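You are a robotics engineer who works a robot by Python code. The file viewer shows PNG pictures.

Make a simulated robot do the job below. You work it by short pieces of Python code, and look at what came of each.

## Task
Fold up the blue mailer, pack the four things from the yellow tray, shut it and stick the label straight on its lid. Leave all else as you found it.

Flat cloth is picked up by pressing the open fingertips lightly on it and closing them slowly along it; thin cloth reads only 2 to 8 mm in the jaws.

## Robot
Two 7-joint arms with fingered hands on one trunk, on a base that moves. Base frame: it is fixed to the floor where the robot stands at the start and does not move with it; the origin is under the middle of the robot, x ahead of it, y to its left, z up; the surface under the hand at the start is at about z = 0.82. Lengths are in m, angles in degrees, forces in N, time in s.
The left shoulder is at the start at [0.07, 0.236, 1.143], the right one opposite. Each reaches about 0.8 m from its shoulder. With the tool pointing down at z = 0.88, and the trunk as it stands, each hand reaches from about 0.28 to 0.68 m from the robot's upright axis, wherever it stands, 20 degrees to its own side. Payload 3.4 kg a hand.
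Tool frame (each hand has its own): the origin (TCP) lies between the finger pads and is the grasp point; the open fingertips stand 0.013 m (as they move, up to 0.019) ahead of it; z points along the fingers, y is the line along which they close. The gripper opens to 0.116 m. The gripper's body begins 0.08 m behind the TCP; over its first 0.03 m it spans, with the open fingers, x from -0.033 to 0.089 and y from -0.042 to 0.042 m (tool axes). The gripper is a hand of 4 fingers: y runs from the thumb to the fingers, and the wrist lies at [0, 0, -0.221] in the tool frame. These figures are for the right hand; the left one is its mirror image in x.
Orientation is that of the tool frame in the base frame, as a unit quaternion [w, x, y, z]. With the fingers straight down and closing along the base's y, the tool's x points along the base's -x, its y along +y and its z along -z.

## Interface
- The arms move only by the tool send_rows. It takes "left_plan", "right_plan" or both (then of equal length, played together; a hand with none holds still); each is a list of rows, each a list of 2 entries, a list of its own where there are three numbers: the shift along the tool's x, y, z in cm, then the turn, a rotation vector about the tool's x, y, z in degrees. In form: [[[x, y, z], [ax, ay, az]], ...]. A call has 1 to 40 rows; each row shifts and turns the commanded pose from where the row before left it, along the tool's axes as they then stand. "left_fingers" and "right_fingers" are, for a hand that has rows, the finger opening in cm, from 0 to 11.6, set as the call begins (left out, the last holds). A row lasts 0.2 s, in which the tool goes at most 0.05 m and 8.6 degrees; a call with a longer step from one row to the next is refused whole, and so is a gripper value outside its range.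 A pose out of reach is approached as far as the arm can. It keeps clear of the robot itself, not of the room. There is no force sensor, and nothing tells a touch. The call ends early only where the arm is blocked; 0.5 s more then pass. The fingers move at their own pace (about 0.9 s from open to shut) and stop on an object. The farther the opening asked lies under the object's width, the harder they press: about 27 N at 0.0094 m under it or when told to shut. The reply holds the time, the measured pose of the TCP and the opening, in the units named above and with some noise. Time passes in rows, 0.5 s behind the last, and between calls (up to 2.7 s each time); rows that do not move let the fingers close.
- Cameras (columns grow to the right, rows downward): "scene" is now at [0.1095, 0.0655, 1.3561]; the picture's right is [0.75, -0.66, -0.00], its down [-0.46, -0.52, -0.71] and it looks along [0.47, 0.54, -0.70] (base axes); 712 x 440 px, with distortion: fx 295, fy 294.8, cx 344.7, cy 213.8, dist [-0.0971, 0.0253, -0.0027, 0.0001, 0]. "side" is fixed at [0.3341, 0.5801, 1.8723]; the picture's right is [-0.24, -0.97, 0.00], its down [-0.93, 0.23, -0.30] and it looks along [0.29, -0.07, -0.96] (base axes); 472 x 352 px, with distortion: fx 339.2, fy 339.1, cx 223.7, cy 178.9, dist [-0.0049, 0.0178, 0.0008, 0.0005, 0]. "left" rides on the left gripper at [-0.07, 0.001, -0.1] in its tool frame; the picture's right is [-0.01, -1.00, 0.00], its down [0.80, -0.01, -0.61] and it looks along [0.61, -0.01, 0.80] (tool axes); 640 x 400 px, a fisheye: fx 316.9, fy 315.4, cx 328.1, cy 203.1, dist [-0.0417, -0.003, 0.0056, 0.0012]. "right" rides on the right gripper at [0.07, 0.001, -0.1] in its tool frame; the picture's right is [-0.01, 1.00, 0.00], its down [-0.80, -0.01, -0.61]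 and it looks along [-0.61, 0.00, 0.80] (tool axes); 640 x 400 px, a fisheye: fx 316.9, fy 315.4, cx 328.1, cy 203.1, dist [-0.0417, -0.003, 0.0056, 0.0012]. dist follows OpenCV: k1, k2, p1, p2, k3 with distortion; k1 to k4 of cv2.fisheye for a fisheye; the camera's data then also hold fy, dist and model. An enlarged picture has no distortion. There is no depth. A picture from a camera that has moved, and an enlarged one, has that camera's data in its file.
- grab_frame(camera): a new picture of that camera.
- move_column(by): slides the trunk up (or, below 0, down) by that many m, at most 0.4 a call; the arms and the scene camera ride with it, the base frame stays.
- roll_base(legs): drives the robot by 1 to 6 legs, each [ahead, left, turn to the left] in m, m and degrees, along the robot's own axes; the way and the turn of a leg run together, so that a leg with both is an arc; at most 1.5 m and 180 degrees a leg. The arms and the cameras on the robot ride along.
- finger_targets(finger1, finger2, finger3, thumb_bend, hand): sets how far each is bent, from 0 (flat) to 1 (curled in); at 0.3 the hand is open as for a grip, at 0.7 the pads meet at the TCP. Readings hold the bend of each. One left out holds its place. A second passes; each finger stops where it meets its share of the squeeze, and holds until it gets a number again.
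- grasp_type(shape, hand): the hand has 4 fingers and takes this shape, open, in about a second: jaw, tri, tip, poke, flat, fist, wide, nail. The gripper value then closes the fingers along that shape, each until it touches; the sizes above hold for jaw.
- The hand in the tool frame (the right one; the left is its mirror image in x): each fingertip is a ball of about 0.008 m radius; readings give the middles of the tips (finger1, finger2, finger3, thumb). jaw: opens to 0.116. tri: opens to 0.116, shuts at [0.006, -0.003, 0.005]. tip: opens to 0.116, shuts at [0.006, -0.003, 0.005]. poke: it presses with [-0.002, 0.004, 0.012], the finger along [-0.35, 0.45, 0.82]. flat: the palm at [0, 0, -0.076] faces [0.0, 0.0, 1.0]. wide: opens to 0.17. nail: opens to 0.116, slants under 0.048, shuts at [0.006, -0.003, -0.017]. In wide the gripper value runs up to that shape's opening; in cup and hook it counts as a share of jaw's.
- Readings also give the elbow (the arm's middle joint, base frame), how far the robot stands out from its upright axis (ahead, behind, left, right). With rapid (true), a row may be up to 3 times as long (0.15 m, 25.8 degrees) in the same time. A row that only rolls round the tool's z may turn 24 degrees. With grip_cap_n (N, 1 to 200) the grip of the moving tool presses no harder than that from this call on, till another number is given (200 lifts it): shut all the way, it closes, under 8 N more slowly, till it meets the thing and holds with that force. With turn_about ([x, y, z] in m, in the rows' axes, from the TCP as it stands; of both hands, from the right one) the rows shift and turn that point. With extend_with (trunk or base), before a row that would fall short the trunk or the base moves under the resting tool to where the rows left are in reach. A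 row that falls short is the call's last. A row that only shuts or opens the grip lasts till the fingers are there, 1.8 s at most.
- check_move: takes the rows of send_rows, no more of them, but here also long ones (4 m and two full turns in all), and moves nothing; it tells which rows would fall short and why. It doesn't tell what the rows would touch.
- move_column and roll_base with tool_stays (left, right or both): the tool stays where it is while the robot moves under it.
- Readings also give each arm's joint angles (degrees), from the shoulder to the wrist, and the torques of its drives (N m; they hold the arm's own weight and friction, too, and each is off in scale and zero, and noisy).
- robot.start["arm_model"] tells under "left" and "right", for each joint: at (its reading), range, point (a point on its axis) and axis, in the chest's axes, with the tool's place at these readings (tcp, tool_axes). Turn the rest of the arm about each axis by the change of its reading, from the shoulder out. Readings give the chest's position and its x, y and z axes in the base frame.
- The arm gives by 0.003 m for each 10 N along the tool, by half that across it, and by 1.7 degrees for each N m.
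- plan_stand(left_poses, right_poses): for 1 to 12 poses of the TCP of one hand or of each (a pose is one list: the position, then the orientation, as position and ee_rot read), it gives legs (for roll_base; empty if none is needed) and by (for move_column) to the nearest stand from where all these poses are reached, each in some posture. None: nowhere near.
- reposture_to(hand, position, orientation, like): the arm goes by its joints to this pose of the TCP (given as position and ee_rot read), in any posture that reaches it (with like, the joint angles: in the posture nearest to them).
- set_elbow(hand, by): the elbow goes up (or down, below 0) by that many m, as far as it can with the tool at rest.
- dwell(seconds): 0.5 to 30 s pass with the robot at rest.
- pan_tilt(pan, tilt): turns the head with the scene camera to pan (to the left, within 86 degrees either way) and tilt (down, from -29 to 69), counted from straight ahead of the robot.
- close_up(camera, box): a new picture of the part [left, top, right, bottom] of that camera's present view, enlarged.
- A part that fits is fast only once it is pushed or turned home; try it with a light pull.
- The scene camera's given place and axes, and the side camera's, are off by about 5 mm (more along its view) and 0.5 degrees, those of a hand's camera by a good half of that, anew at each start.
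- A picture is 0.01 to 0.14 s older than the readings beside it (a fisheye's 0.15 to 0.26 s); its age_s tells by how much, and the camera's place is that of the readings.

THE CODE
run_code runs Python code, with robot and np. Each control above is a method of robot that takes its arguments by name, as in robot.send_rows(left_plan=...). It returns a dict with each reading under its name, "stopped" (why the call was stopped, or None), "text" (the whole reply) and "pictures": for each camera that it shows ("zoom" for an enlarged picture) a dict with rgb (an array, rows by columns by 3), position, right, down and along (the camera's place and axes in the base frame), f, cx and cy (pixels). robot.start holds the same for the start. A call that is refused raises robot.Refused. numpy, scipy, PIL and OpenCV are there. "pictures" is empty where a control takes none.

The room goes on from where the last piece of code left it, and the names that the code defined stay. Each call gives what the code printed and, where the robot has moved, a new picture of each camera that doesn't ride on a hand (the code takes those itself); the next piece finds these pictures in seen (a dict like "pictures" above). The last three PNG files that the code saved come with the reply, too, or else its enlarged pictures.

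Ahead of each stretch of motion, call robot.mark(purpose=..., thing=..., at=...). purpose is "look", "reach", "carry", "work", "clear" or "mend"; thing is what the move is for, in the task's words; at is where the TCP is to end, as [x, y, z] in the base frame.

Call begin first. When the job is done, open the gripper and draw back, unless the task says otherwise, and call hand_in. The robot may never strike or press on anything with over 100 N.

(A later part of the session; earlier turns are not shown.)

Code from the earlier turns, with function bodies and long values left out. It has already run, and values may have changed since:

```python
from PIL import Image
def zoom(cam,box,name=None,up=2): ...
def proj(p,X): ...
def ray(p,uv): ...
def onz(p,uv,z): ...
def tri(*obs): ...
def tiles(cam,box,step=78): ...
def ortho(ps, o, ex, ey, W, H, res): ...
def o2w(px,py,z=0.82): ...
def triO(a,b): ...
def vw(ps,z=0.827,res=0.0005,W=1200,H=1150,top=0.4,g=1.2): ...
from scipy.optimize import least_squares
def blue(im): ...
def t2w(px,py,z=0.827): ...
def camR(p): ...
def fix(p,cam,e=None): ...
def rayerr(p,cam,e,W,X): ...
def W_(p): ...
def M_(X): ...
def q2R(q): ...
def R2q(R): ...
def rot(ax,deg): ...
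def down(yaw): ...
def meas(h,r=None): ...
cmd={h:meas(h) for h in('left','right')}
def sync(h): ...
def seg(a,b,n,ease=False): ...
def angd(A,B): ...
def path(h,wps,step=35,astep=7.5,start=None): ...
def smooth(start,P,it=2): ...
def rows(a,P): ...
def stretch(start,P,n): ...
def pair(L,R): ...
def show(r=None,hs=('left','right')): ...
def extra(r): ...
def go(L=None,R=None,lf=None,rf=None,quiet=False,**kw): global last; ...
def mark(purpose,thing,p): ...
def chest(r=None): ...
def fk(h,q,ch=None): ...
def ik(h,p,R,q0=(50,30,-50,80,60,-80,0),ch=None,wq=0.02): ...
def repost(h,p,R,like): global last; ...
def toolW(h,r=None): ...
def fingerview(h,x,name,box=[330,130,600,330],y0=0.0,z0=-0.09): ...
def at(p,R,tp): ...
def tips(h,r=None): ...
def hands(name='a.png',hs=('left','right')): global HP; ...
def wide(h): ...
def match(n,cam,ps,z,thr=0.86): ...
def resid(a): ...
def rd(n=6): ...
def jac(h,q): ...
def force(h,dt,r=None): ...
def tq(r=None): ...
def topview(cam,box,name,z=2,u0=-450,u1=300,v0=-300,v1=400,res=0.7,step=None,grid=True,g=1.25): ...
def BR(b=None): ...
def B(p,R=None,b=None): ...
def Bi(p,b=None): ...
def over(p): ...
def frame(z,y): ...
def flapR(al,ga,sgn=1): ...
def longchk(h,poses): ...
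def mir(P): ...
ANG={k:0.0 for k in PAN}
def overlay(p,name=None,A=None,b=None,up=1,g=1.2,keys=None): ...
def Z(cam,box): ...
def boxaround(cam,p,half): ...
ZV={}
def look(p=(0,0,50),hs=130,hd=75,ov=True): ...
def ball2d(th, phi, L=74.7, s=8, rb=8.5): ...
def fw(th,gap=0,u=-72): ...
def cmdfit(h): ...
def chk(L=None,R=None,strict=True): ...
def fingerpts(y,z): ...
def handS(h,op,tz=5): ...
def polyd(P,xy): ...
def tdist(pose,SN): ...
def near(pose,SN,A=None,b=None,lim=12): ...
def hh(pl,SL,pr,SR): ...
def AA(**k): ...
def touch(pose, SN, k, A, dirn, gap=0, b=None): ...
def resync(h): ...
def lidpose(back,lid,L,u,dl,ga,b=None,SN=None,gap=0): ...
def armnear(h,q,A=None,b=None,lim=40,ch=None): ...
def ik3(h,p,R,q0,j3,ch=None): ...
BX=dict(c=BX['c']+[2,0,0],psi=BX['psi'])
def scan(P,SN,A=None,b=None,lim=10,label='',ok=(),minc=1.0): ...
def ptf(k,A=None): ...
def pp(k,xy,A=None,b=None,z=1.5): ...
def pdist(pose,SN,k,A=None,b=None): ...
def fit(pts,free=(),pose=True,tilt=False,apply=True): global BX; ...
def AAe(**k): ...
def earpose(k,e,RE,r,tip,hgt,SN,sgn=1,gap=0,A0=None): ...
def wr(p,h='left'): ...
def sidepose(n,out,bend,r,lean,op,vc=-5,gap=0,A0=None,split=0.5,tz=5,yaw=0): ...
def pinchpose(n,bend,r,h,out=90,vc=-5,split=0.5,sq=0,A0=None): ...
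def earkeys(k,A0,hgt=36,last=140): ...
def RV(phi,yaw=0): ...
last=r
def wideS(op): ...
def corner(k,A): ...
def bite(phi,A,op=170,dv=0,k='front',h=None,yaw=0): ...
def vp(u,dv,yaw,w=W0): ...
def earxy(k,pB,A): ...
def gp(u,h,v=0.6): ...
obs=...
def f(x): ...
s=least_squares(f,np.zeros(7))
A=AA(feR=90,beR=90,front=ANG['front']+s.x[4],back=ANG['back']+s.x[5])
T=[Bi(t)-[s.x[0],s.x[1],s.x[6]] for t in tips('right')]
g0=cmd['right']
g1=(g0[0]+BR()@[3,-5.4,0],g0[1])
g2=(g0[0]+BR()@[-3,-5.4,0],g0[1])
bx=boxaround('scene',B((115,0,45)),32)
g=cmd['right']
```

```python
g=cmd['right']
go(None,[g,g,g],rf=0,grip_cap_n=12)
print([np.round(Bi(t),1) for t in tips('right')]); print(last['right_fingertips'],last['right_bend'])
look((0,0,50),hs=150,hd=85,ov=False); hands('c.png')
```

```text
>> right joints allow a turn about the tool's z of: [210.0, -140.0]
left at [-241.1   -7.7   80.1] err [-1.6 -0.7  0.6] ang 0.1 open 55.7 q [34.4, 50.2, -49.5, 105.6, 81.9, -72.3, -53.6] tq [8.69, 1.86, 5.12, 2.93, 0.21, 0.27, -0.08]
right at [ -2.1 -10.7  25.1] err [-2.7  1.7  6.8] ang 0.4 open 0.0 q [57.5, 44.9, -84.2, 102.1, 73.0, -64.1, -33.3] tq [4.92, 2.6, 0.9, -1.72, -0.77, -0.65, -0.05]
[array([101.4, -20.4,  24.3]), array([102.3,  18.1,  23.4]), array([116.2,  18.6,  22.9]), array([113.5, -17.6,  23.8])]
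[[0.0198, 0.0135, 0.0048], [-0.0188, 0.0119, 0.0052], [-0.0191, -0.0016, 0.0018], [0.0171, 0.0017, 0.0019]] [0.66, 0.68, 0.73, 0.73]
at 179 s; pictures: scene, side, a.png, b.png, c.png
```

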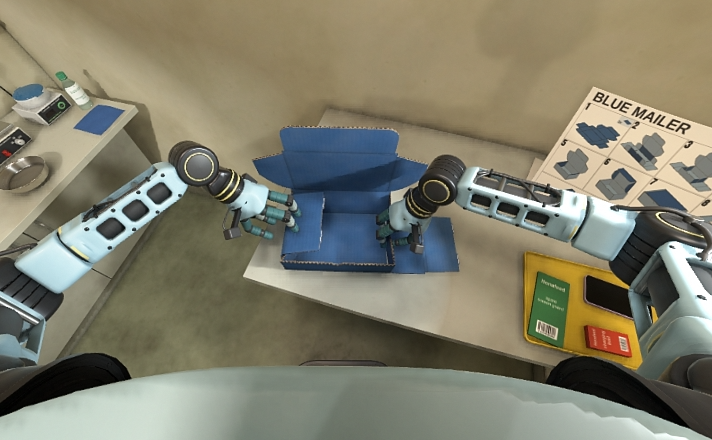

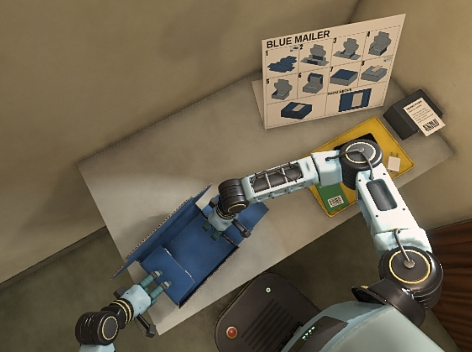

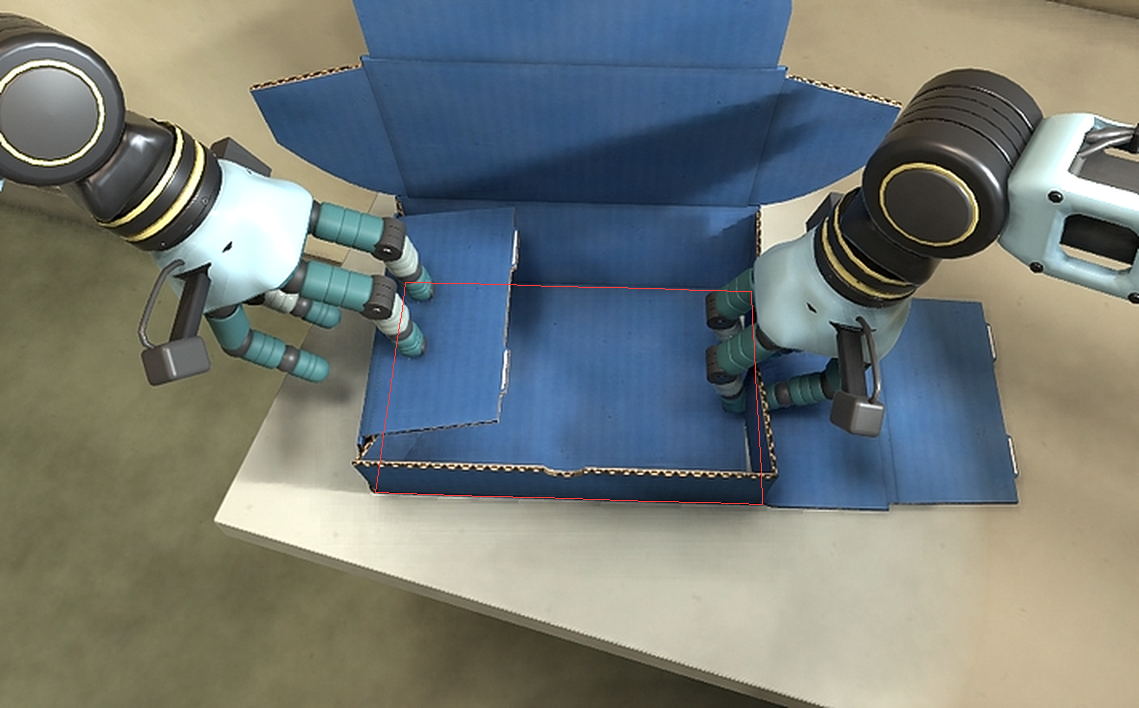

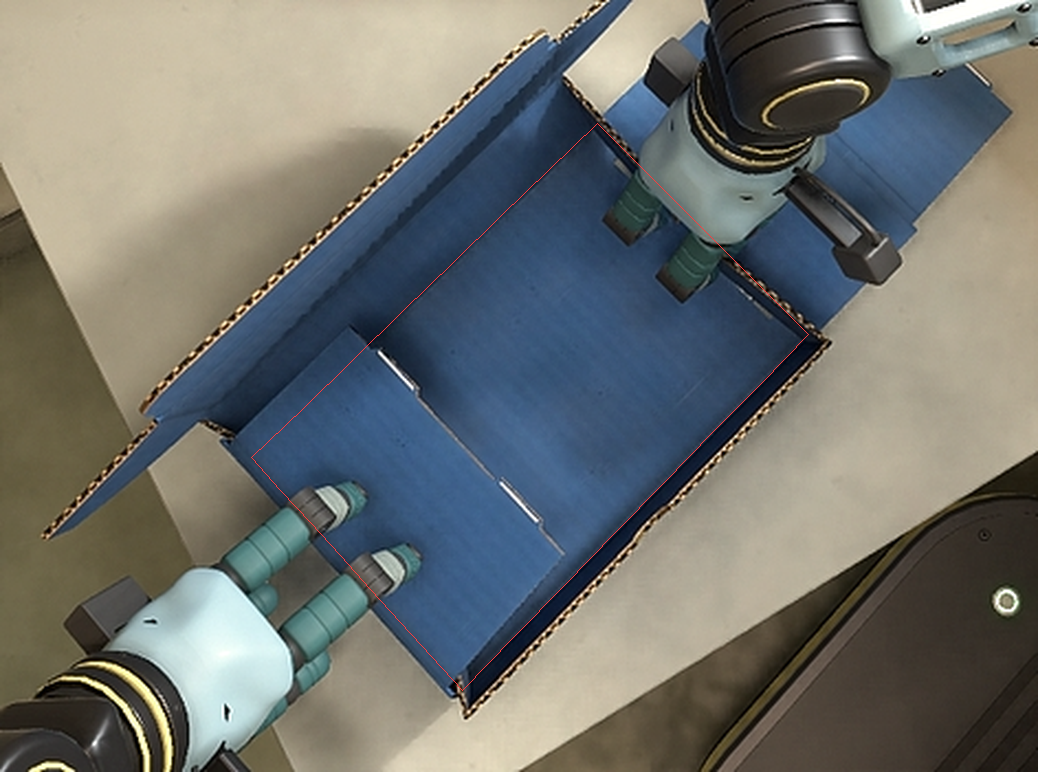

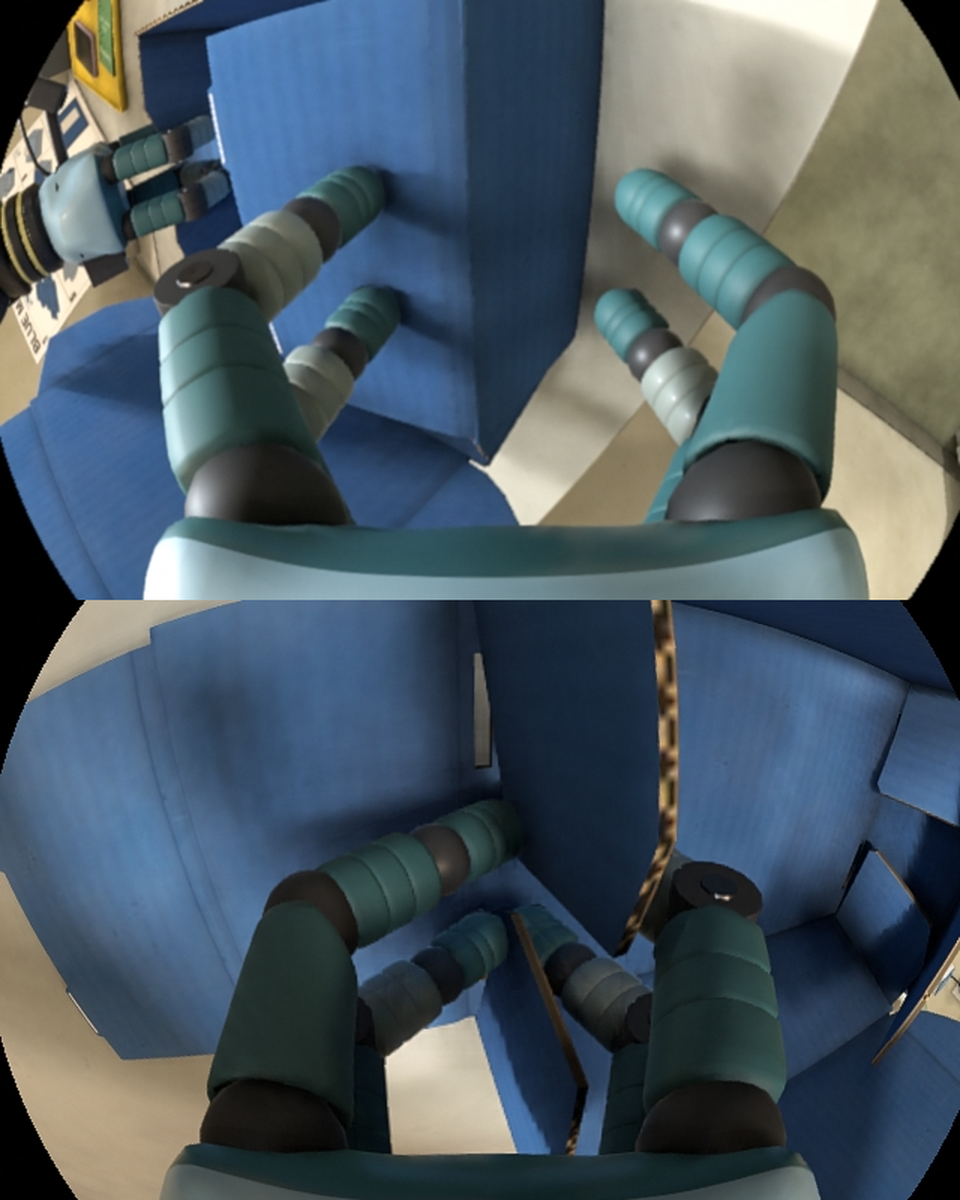

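```python
g=cmd['right']
t=(g[0]+BR()@[3,0,-10],g[1])
go(None,path('right',[t],step=2.7)+[t])
print([np.round(Bi(t),1) for t in tips('right')]); print(last['right_fingertips'],last['right_bend'])
look((0,0,50),hs=150,hd=85,ov=False); hands('c.png')
```

```text
>> right joints allow a turn about the tool's z of: [210.0, -140.0]
left at [-240.7   -8.    80.5] err [-1.2 -1.   1. ] ang 0.1 open 55.7 q [34.4, 50.3, -49.5, 105.6, 81.9, -72.3, -53.5] tq [8.73, 1.62, 4.74, 3.05, 0.25, 0.15, -0.17]
right at [  1.1 -10.6  16.1] err [-2.4  1.9  7.8] ang 0.6 open 0.0 q [56.6, 44.9, -84.5, 101.2, 72.2, -63.0, -33.9] tq [4.03, 3.07, 0.13, -1.31, -0.41, -0.75, -0.12]
[array([104.6, -20.3,  15.3]), array([105.6,  18.3,  14.5]), array([119.1,  18.7,  14.7]), array([117.8, -19.1,  14.3])]
[[0.0198, 0.0135, 0.0048], [-0.0188, 0.0119, 0.0052], [-0.0191, -0.001, 0.0012], [0.0187, 0.0006, 0.0021]] [0.66, 0.68, 0.74, 0.73]
at 181 s; pictures: scene, side, a.png, b.png, c.png
```

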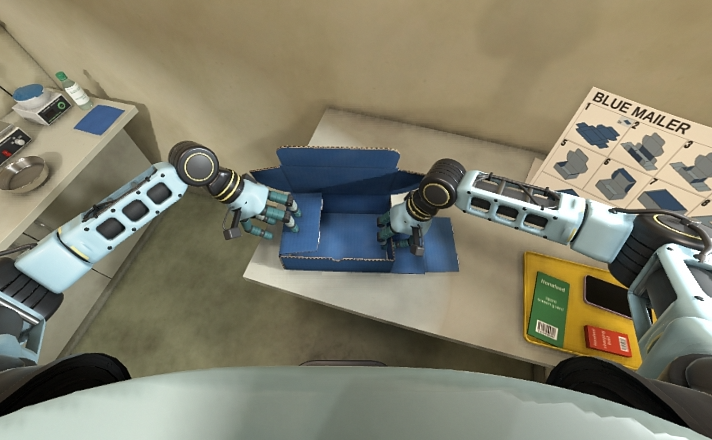

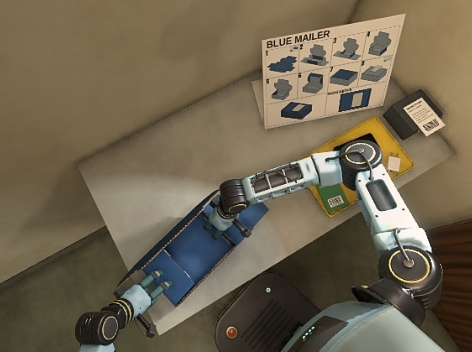

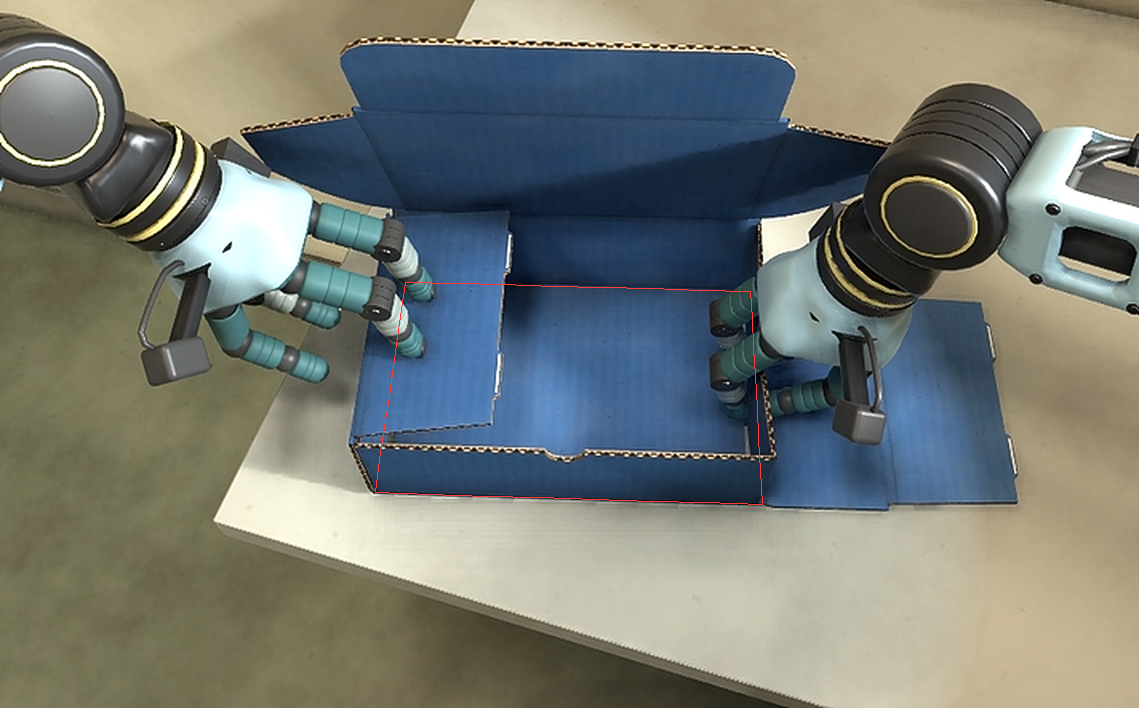

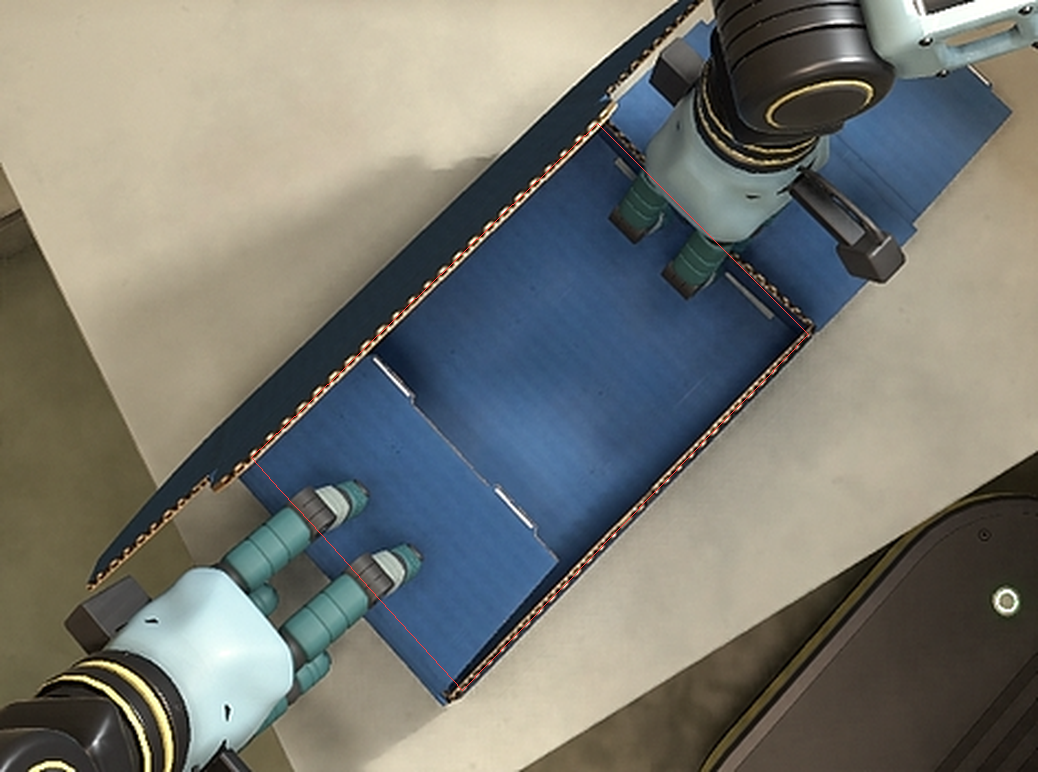

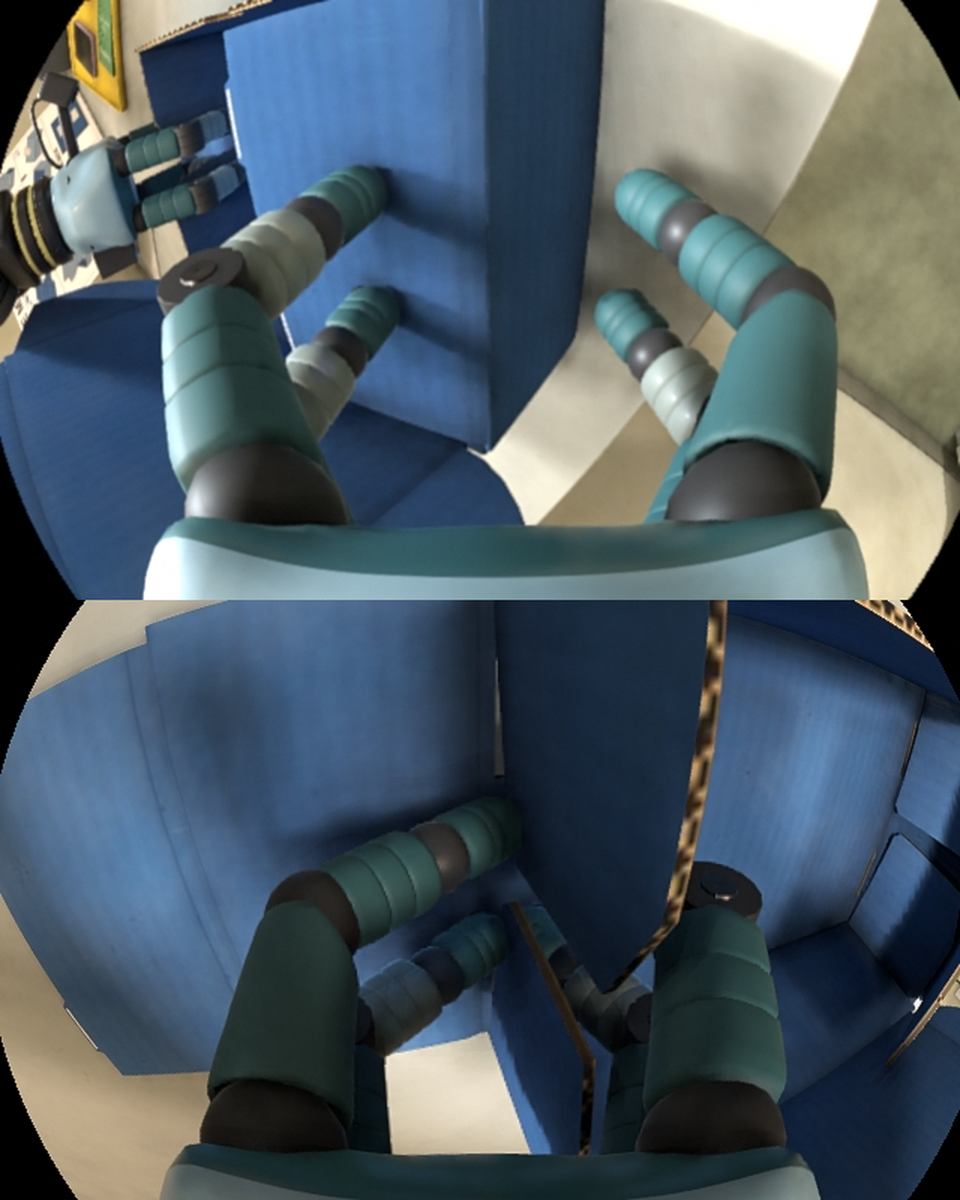

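```python
ANG.update(front=89,back=86,outL=92,spL=40,inL=38,feL=92,beL=92,feR=92,beR=92)
fit([('side','front',(115,-150.7),(813,330)),('side','front',(-115,-150.7),(450,698)),('scene','front',(115,-150.7),(773,458)),('scene','front',(-115,-150.7),(353,445)),('scene','back',(115,151.2),(759,220)),('scene','back',(-115,151.2),(391,211)),
 ('side','inR',(272.2,-70.4),(1012,112)),('scene','inR',(272.2,-70.4),(1017,503)),('side','outR',(193,-77),(916,230)),('scene','outR',(193,-77),(888,511)),('side','base',(111.5,-25),(729,276)),('side','base',(111.5,-56),(770,316)),
 ('side','inL',(-272.2,-70.4),(556,561)),('scene','inL',(-272.2,70.4),(508,212)),('scene','inL',(-272.2,-70.4),(492,424)),('side','outL',(-193,-77),(444,705)),('scene','outL',(-193,-77),(349,441)),('scene','flL',(-172,270),(241,132)),('side','flL',(-172,270),(89,588)),('scene','lid',(-106.7,300),(353,108)),('scene','lid',(106.7,300),(787,118))],free=['front','back','outL','inL','lid'])
print([np.round(Bi(t),1) for t in tips('left')])
def pinchpose(n,bend,r,h,out=90,vc=-5,split=0.5,A0=None,tilt=0,dl=0):
    s=-1 if n=='L' else 1
    A=dict(A0 or ANG); A.update({'out'+n:out,'sp'+n:bend*split,'in'+n:bend*(1-split)})
    pi=Bi(pp('in'+n,(s*(199.4+r),vc,-8),A)); po=Bi(pp('out'+n,(s*(118+h),vc,-8),A))
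    d=pi-po; op=np.linalg.norm(d)-16; lean=np.degrees(np.arctan2(d[2],-s*d[0]))
    R=BR()@rot('u',tilt)@rot('v',s*lean)@down(0 if n=='L' else 180)
    return at(B((pi+po)/2),R,[0,0,5]),op,lean,A
for b,r,h,vc,tl in((100,26,44,-8,0),(115,28,42,-12,3),(130,30,38,-15,6),(145,33,35,-18,8),(160,36,32,-20,10),(172,38,31,-20,10),(180,40,31,-20,10)):
    p,op,lean,A=pinchpose('L',b,r,h,vc=vc,tilt=tl)
    print(b,np.round(Bi(p[0]),1),'op %.1f lean %.1f'%(op,lean),near(p,handS('left',op),A,lim=14))
```

```text
c [-118.1   -6.7    0. ] psi -2.0 {'front': 88.8, 'back': 85.4, 'outL': 91.3, 'inL': 38.2, 'lid': 20.5} res [2.  1.  1.1 2.1 0.6 1.3 1.6 1.  1.6 1.3 2.1 0.4 0.8 0.4 1.4 1.6 3.8 0.7
 0.9 0.7 0.7]
[array([-89.4, -24.4,  94.1]), array([-87.8,  12.7,  94.7]), array([-150.8,   14.1,   57.7]), array([-151.2,  -23.8,   57.6])]
100 [-110.1   -8.    69.1] op 41.7 lean 43.8 {'feL': (4.7, 'th.16'), 'beL': (5.4, 'f3.16'), 'flL': (10.7, 'block'), 'outL': (-0.0, 'f3.16'), 'inL': (-0.0, 'f2.16')}
115 [-108.4  -12.2   64.1] op 39.4 lean 36.9 {'feL': (4.6, 'th.16'), 'beL': (5.5, 'f3.16'), 'flL': (13.9, 'block'), 'outL': (-0.0, 'th.16'), 'inL': (-0.9, 'f1.16')}
130 [-108.   -15.4   57.6] op 36.3 lean 32.0 {'feL': (4.5, 'th.16'), 'beL': (5.7, 'f3.16'), 'outL': (0.0, 'f3.16'), 'inL': (-1.6, 'f1.16')}
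145 [-108.5  -18.6   51.1] op 30.9 lean 25.7 {'feL': (4.4, 'th.16'), 'beL': (6.4, 'f3.16'), 'outL': (-0.0, 'f3.16'), 'inL': (-1.6, 'f1.16')}
160 [-110.7  -20.8   44.9] op 23.4 lean 20.1 {'feL': (4.4, 'th.16'), 'beL': (7.3, 'f3.16'), 'outL': (-0.0, 'f3.16'), 'inL': (-1.2, 'f1.16')}
172 [-113.5  -20.8   41.3] op 15.6 lean 14.9 {'feL': (4.3, 'th.16'), 'beL': (7.4, 'f3.16'), 'outL': (-0.0, 'f3.16'), 'inL': (-0.5, 'f1.16')}
180 [-115.6  -20.9   39.4] op 9.7 lean 8.9 {'feL': (1.6, 'f2.16'), 'beL': (4.6, 'f2.16'), 'outL': (-0.0, 'f3.16'), 'inL': (-0.0, 'f1.16')}
at 181 s; pictures: none, as the robot has not moved
```

```python
off=np.array([1.0,0.8,-0.8])
steps=[]
for b,r,h,vc in((98,28,52,-8),(118,32,47,-12),(138,36,41,-15),(156,39,36,-17),(169,41,33,-18)):
    p,op,lean,A=pinchpose('L',b,r,h,vc=vc,out=88.5)
    print(b,np.round(Bi(p[0]),1),'op %.1f lean %.1f'%(op,lean),near(p,handS('left',op),A,lim=12))
    steps.append(((p[0]+off,p[1]),op))
mark('work','inner wall of the mailer (left)',steps[-1][0][0])
for p,op in steps:
    go(path('left',[p],step=6,astep=5),None,lf=op,grip_cap_n=200,quiet=True)
    print(np.round(meas('left')[0]-p[0],1),round(last['left_opening']*1000,1),round(op,1))
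show()
look((0,0,50),hs=150,hd=85,ov=False); hands('c.png')
```

```text
98 [-110.7   -8.    74.1] op 38.3 lean 38.5 {'feL': (6.1, 'th.16'), 'beL': (6.8, 'f3.16'), 'flL': (5.6, 'block'), 'outL': (-0.0, 'f3.16'), 'inL': (-0.0, 'f2.16')}
118 [-107.6  -12.    65.6] op 37.7 lean 28.8 {'feL': (5.8, 'th.16'), 'beL': (6.8, 'f3.16'), 'flL': (3.9, 'block'), 'outL': (-0.0, 'th.16'), 'inL': (-0.0, 'f2.16')}
138 [-107.2  -15.    55.5] op 33.3 lean 20.3 {'feL': (5.6, 'th.16'), 'beL': (7.0, 'f3.16'), 'flL': (7.6, 'block'), 'outL': (0.0, 'f3.16'), 'inL': (0.0, 'f1.16')}
156 [-109.6  -17.    46.9] op 25.2 lean 13.5 {'feL': (5.4, 'th.16'), 'beL': (7.3, 'f3.16'), 'flL': (10.9, 'block'), 'outL': (0.0, 'f3.16'), 'inL': (-0.0, 'f1.16')}
169 [-112.7  -18.    41.7] op 17.3 lean 8.7 {'tuck': (7.4, 'wrist'), 'feL': (5.2, 'th.16'), 'beL': (7.5, 'f3.16'), 'outL': (0.0, 'f3.16'), 'inL': (-0.0, 'f1.16')}
  >> left joints allow a turn about the tool's z of: [110.0, -230.0]
[-1.3 -0.   1.5] 35.6 38.3
  >> left joints allow a turn about the tool's z of: [120.0, -250.0]
[ 0.6 -1.8  2.6] 38.7 37.7
  >> left joints allow a turn about the tool's z of: [130.0, -250.0]
[-0.5 -0.1  2.8] 32.8 33.3
  >> left joints allow a turn about the tool's z of: [140.0, -250.0]
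[-1.3  0.2  1.8] 27.0 25.2
  >> left joints allow a turn about the tool's z of: [140.0, -250.0]
[2.1 0.7 7.1] 26.9 17.3
left at [-228.2  -19.4   48. ] err [2.1 0.7 7.1] ang 0.5 open 26.9 q [41.5, 40.4, -61.7, 107.1, 59.4, -85.8, -35.1] tq [3.48, 3.32, 0.55, -0.3, -0.24, -1.48, -0.12]
right at [  1.4 -10.6  15.7] err [-2.1  1.9  7.4] ang 0.8 open 0.0 q [56.5, 44.8, -84.5, 101.1, 72.2, -62.8, -34.1] tq [4.78, 3.06, -0.06, -1.79, -0.39, -1.36, 0.01]
at 186 s; pictures: scene, side, a.png, b.png, c.png
```

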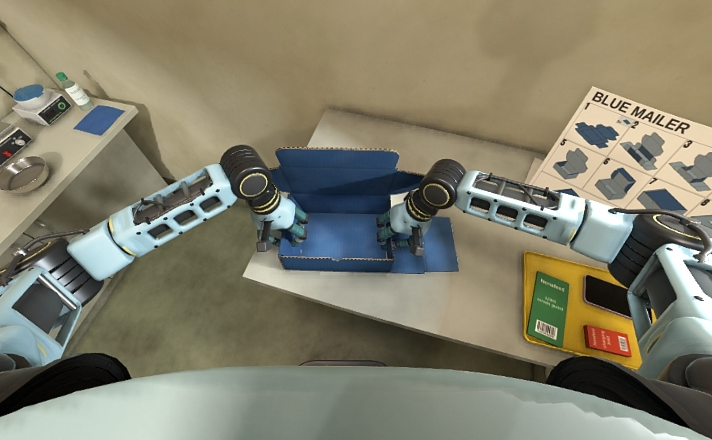

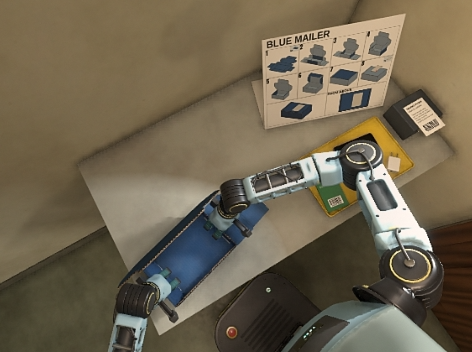

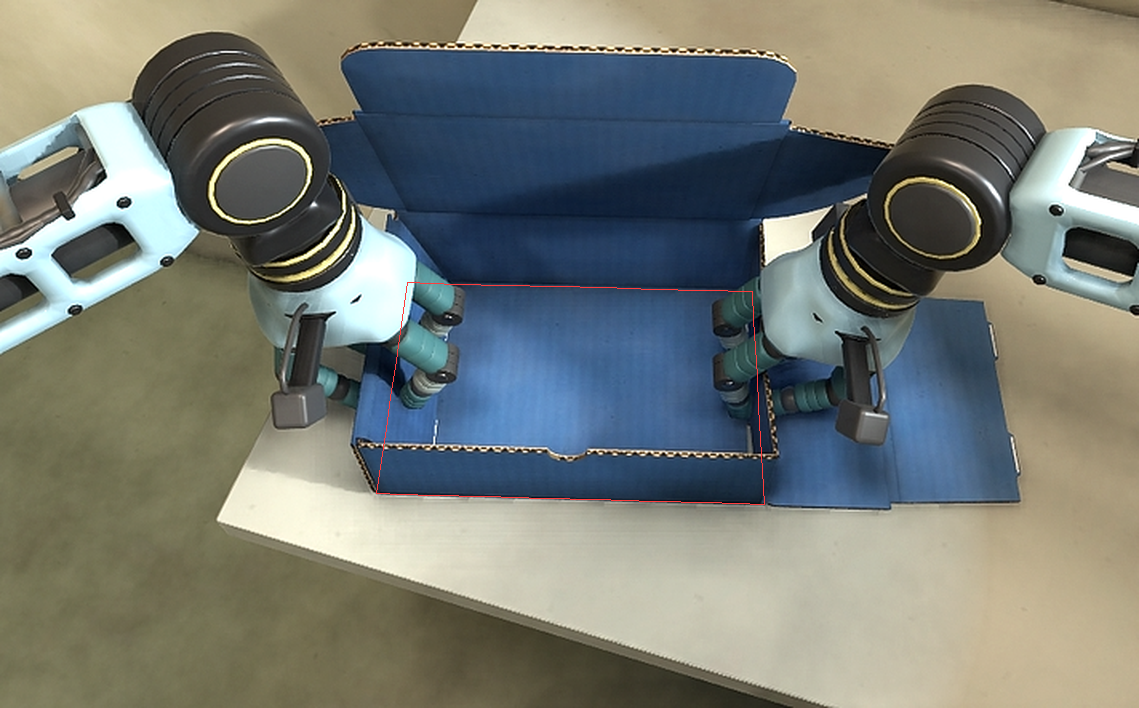

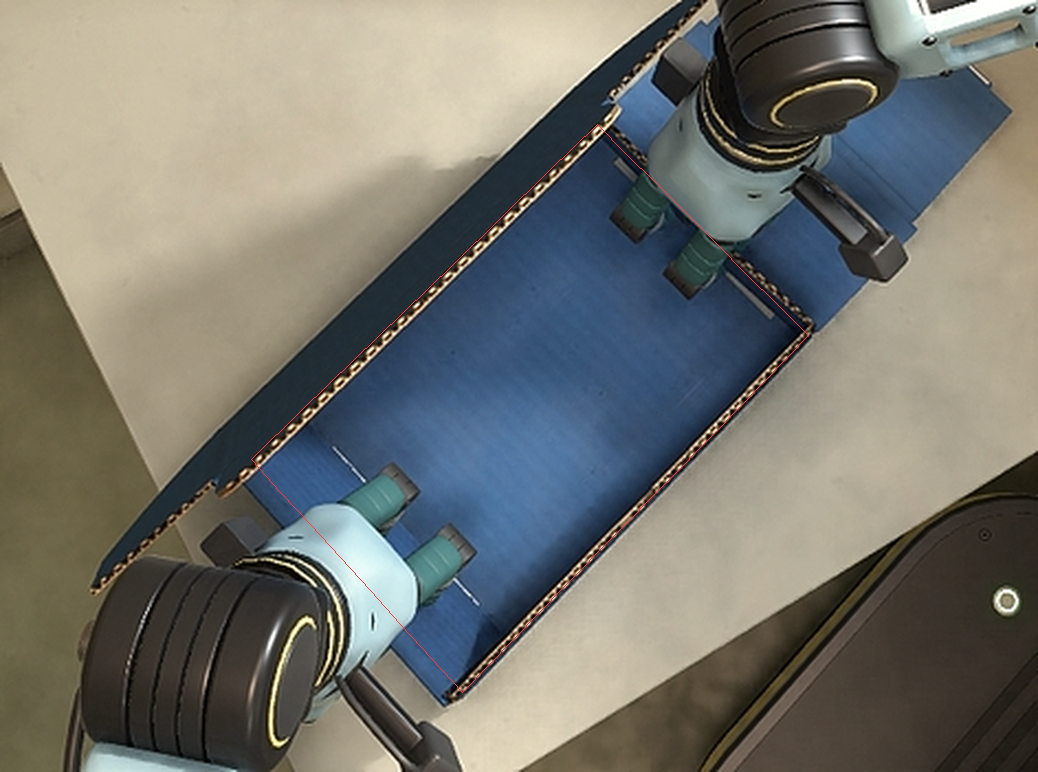

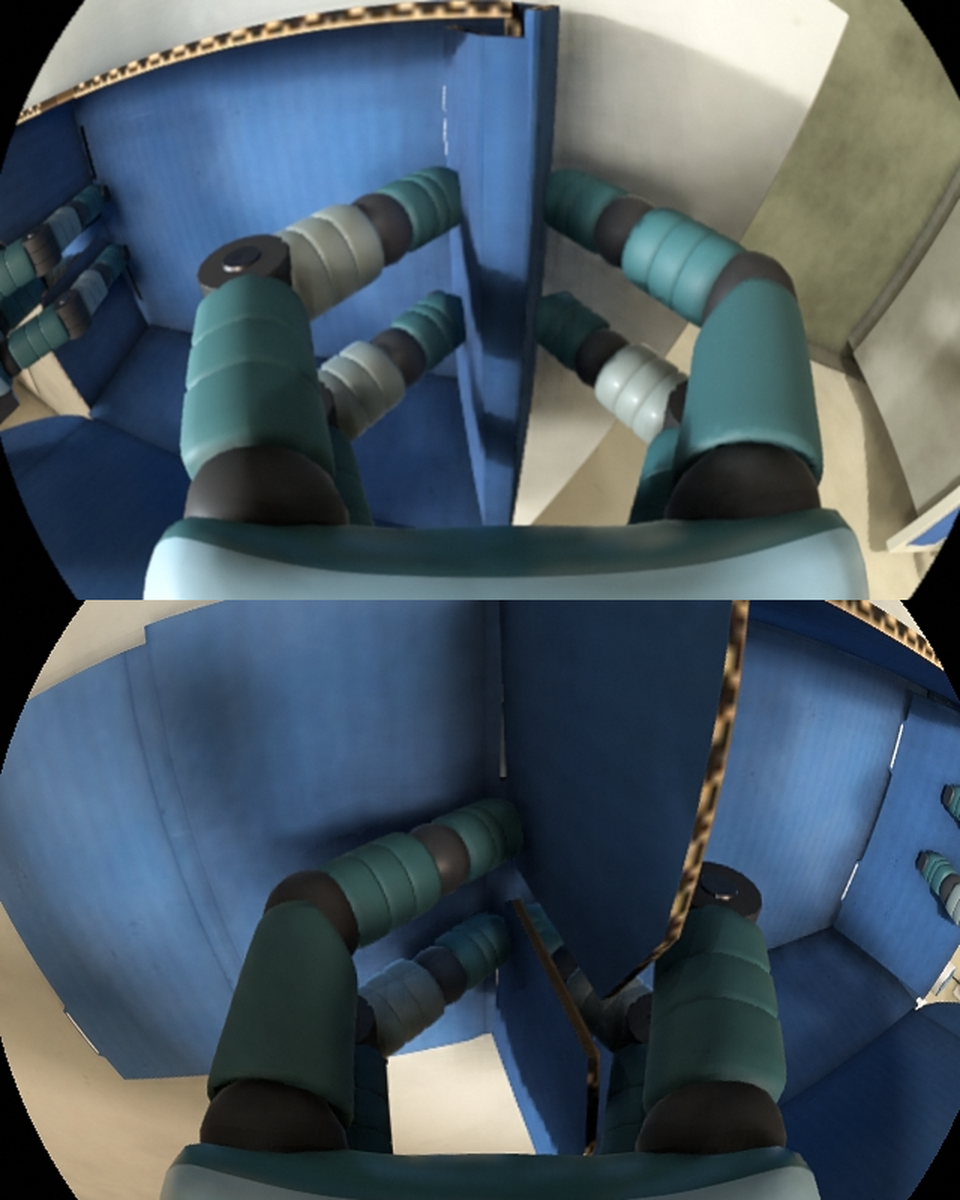

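```python
print([np.round(Bi(t),1) for t in tips('left')]); print(last['left_fingertips'],last['left_bend'])
R2=BR()@rot('v',-17)@down(0)
t=at(B((-112.5,-17,42.5)),R2,[0,0,5]); t=(t[0]+off,t[1])
go(path('left',[t],step=3,astep=3)+[t],None,lf=8)
print([np.round(Bi(t),1) for t in tips('left')]); print(last['left_fingertips'],last['left_bend'])
ZV['right']=Z('right',(500,30,640,280)); Image.fromarray(ZV['right']['rgb']).save('a.png'); hands('c.png',hs=('left',))
```

```text
[array([-94.4, -35.5,  47.8]), array([-94.4,   2.4,  48.3]), array([-125. ,    2.5,   43.7]), array([-125.7,  -34.9,   43.4])]
[[-0.0191, 0.015, 0.0024], [0.0188, 0.0151, 0.0022], [0.0189, -0.0159, 0.002], [-0.0185, -0.0166, 0.0019]] [0.66, 0.66, 0.65, 0.62]
  >> left joints allow a turn about the tool's z of: [130.0, -250.0]
left at [-230.5  -19.4   49. ] err [ 1.  -0.4  2.5] ang 0.6 open 25.5 q [38.0, 44.6, -57.9, 107.7, 64.9, -79.0, -40.1] tq [8.06, 2.45, 4.22, 2.14, 0.01, -0.74, -0.16]
right at [  1.5 -10.6  15.8] err [-2.1  1.9  7.5] ang 0.4 open 0.0 q [56.6, 44.9, -84.5, 101.4, 72.1, -62.9, -33.9] tq [4.47, 3.3, 0.53, -1.98, -0.5, -0.88, -0.01]
[array([-96.9, -35.6,  50.8]), array([-96.9,   2.3,  51.4]), array([-125.4,    1.9,   44. ]), array([-124.9,  -34.6,   43.4])]
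[[-0.0191, 0.015, 0.0024], [0.0188, 0.0151, 0.0022], [0.0184, -0.0143, 0.0011], [-0.0181, -0.014, 0.0015]] [0.66, 0.66, 0.67, 0.62]
at 187 s; pictures: scene, side, a.png, c.png
```

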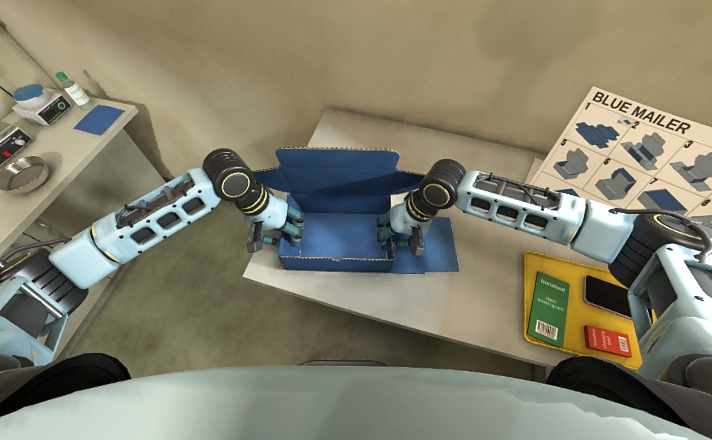

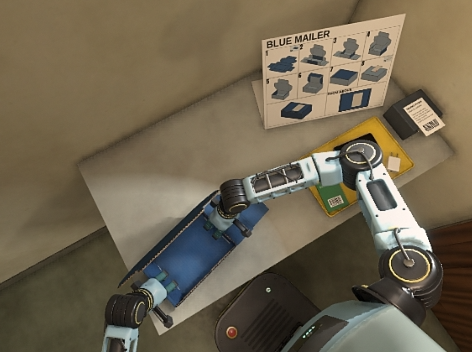

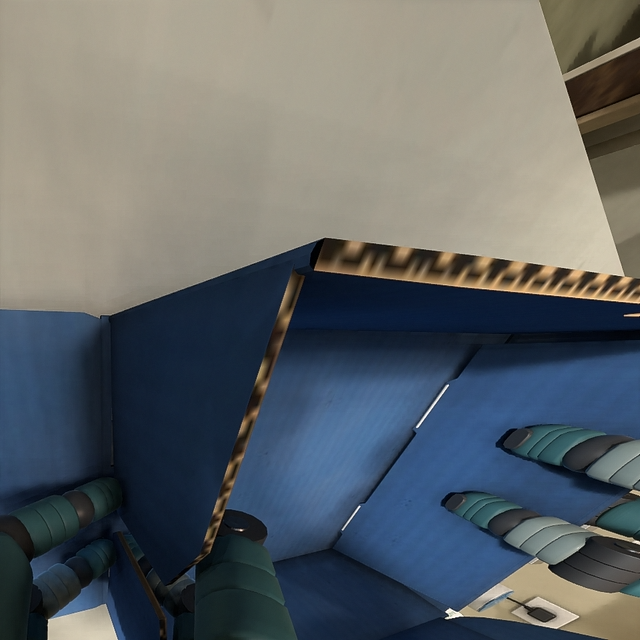

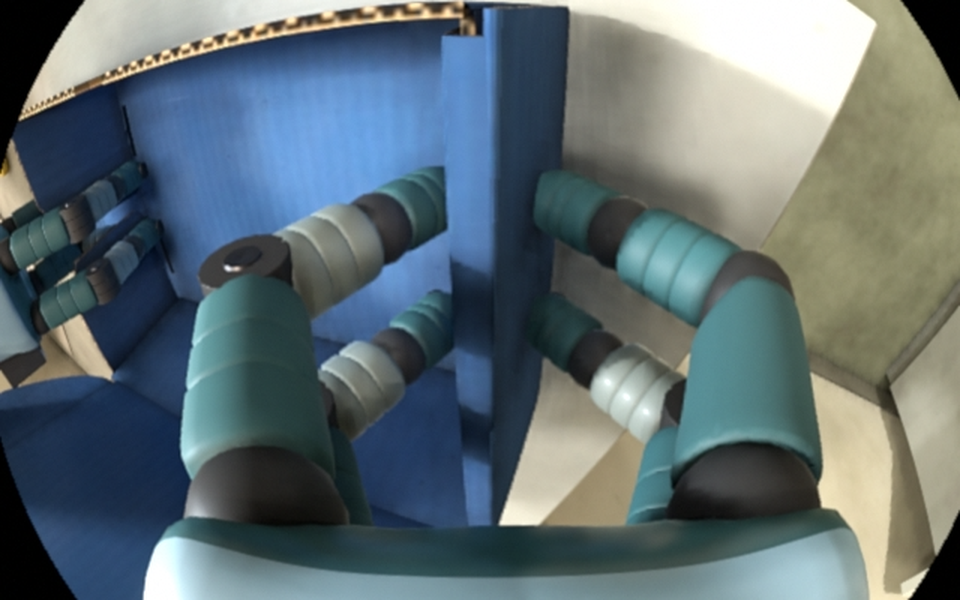

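```python
p1,op1,l1,A1=pinchpose('L',151,52,24,vc=-14,out=88.5); print(np.round(Bi(p1[0]),1),op1,l1,near(p1,handS('left',op1),A1,lim=12))
p0,op0,l0,A0_=pinchpose('L',144,27,43,vc=-16,out=87); print(np.round(Bi(p0[0]),1),op0,l0)
p0=(p0[0]+off,cmd['left'][1]); p1=(p1[0]+off,p1[1])
mark('mend','inner wall of the mailer (left)',p1[0])
go([p0]+path('left',[p1],step=5,start=p0)+[p1],None,lf=op1+1)
print([np.round(Bi(t),1) for t in tips('left')]); print(last['left_fingertips'],last['left_bend'])
ZV['right']=Z('right',(560,130,640,290)); Image.fromarray(ZV['right']['rgb']).save('a.png'); hands('c.png',hs=('left',))
p=zoom('scene',boxaround('scene',B((-100,-30,40)),45),'b.png',up=1)
```

```text
[-105.   -14.    36.6] 34.59320963112269 14.903525589403685 {'feL': (5.1, 'th.16'), 'beL': (6.2, 'f3.16'), 'flL': (11.1, 'block'), 'outL': (0.0, 'f3.16'), 'inL': (-0.0, 'f1.16')}
[-113.   -16.    58.3] 26.96603365380114 27.354250363233504
  >> left joints allow a turn about the tool's z of: [140.0, -250.0]
left at [-225.9  -16.5   38.4] err [-3.5 -0.2  2.6] ang 0.6 open 35.2 q [38.9, 41.6, -59.8, 105.4, 62.4, -80.4, -38.9] tq [8.07, -1.58, 4.15, 3.27, 0.53, 0.99, -0.07]
right at [  1.4 -10.6  15.9] err [-2.1  1.9  7.6] ang 0.6 open 0.0 q [56.6, 44.9, -84.6, 101.2, 72.1, -63.0, -34.0] tq [4.33, 2.01, 0.13, -0.93, -0.22, -0.53, 0.05]
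[array([-87. , -32.1,  40.2]), array([-86.1,   5.3,  41.7]), array([-126.2,    5.4,   31.5]), array([-126.5,  -32. ,   31.8])]
[[-0.0186, 0.0203, 0.0033], [0.0188, 0.0216, 0.0021], [0.0189, -0.0198, 0.0021], [-0.0184, -0.0201, 0.0017]] [0.62, 0.62, 0.62, 0.58]
at 189 s; pictures: scene, side, a.png, c.png, b.png
```

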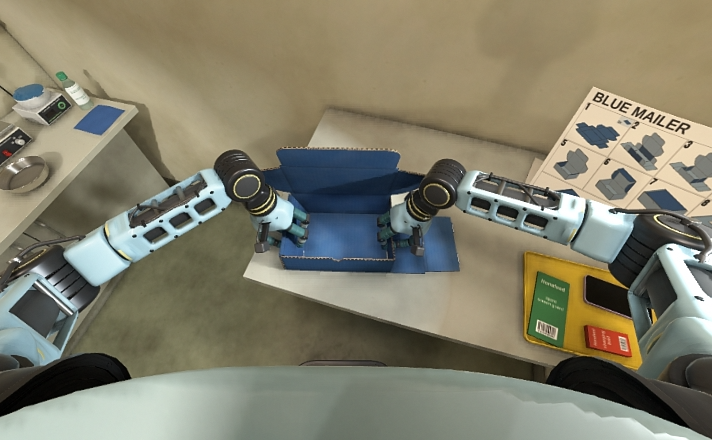

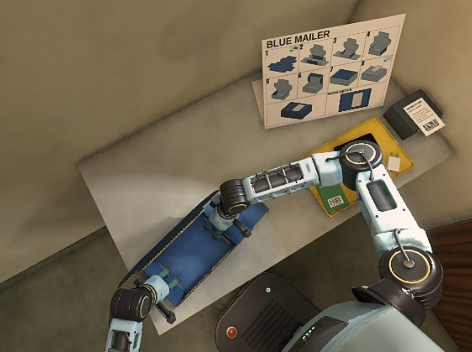

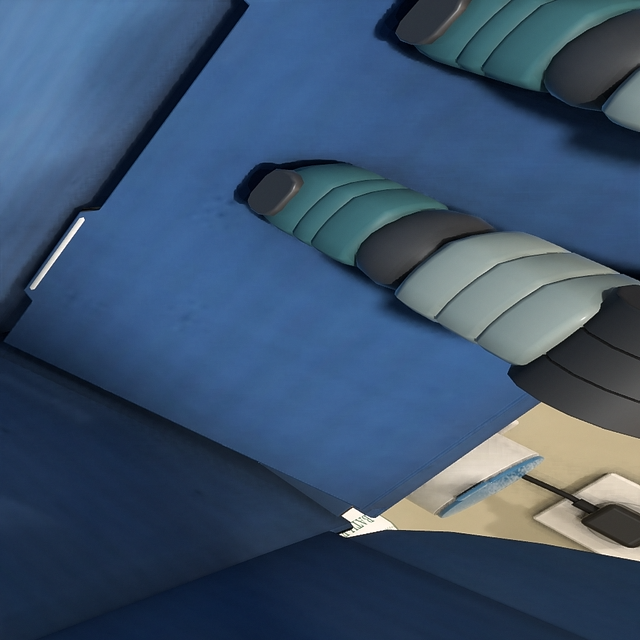

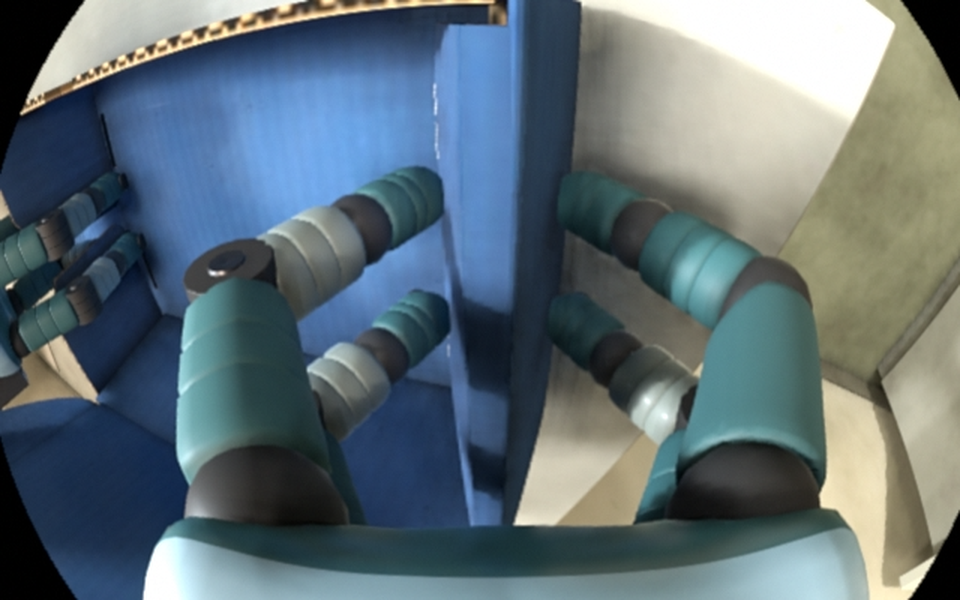

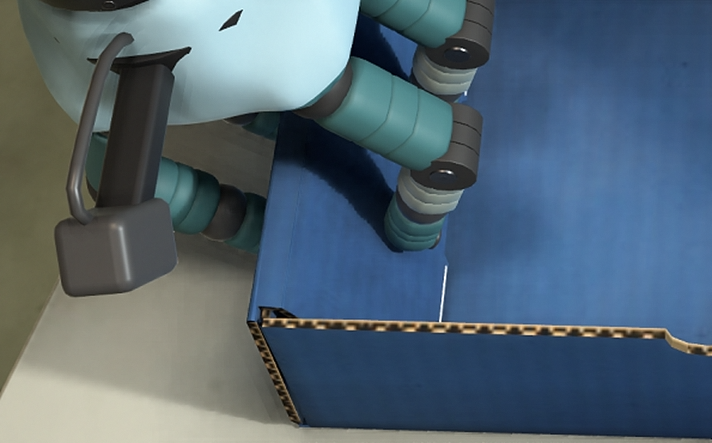

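```python
g=cmd['left']; t=(g[0]+BR()@[-10,0,1.0],g[1])
mark('work','inner wall of the mailer (left)',t[0])
go(path('left',[t],step=2.6),None,lf=0,grip_cap_n=7.5)
print([np.round(Bi(x),1) for x in tips('left')]); print(last['left_fingertips'],last['left_bend'])
go([t]*3,None,lf=0,grip_cap_n=200)
print([np.round(Bi(x),1) for x in tips('left')]); print(last['left_fingertips'],last['left_bend'])
ZV['right']=Z('right',(560,130,640,290)); Image.fromarray(ZV['right']['rgb']).save('a.png'); hands('c.png',hs=('left',))
p=zoom('scene',boxaround('scene',B((-100,-30,40)),45),'b.png',up=1)
```

```text
>> left joints allow a turn about the tool's z of: [130.0, -250.0]
left at [-230.2  -17.5   38. ] err [ 2.2 -1.6  1.2] ang 0.2 open 25.9 q [38.4, 42.8, -59.3, 105.6, 63.0, -79.7, -40.0] tq [9.94, 4.65, 6.24, 1.6, -0.78, -0.99, -0.12]
right at [  1.8 -10.6  15.7] err [-1.8  1.9  7.4] ang 0.7 open 0.7 q [56.6, 44.9, -84.6, 101.4, 72.0, -62.8, -33.9] tq [4.68, 3.78, 0.37, -1.85, -0.59, -1.09, 0.09]
[array([-92.3, -34.3,  39.2]), array([-92.3,   4.1,  38.7]), array([-127.6,    3.8,   31. ]), array([-127.7,  -32.4,   30.8])]
[[-0.0196, 0.0191, 0.0037], [0.0188, 0.0189, 0.0043], [0.0185, -0.0172, 0.0028], [-0.0177, -0.0173, 0.0029]] [0.63, 0.63, 0.64, 0.62]
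  >> left joints allow a turn about the tool's z of: [130.0, -250.0]
left at [-232.   -15.2   37.6] err [0.4 0.8 0.8] ang 0.5 open 21.6 q [38.4, 42.9, -59.3, 105.6, 62.9, -79.9, -39.8] tq [10.43, 2.46, 6.35, 3.16, -0.04, 0.07, -0.15]
right at [  1.5 -11.   15.3] err [-2.1  1.5  7. ] ang 0.6 open 0.7 q [56.6, 45.0, -84.5, 101.4, 72.1, -62.8, -34.0] tq [3.75, 1.92, 0.27, -1.75, -0.3, -0.67, 0.0]
[array([-105.4,  -31.2,   38.8]), array([-104.1,    6.7,   39. ]), array([-123.6,    6.4,   34.2]), array([-124.8,  -30.7,   34.9])]
[[-0.0189, 0.0081, 0.0008], [0.0191, 0.0096, 0.001], [0.0188, -0.0105, 0.0008], [-0.0183, -0.0116, -0.0002]] [0.71, 0.7, 0.69, 0.63]
at 191 s; pictures: scene, side, a.png, c.png, b.png
```

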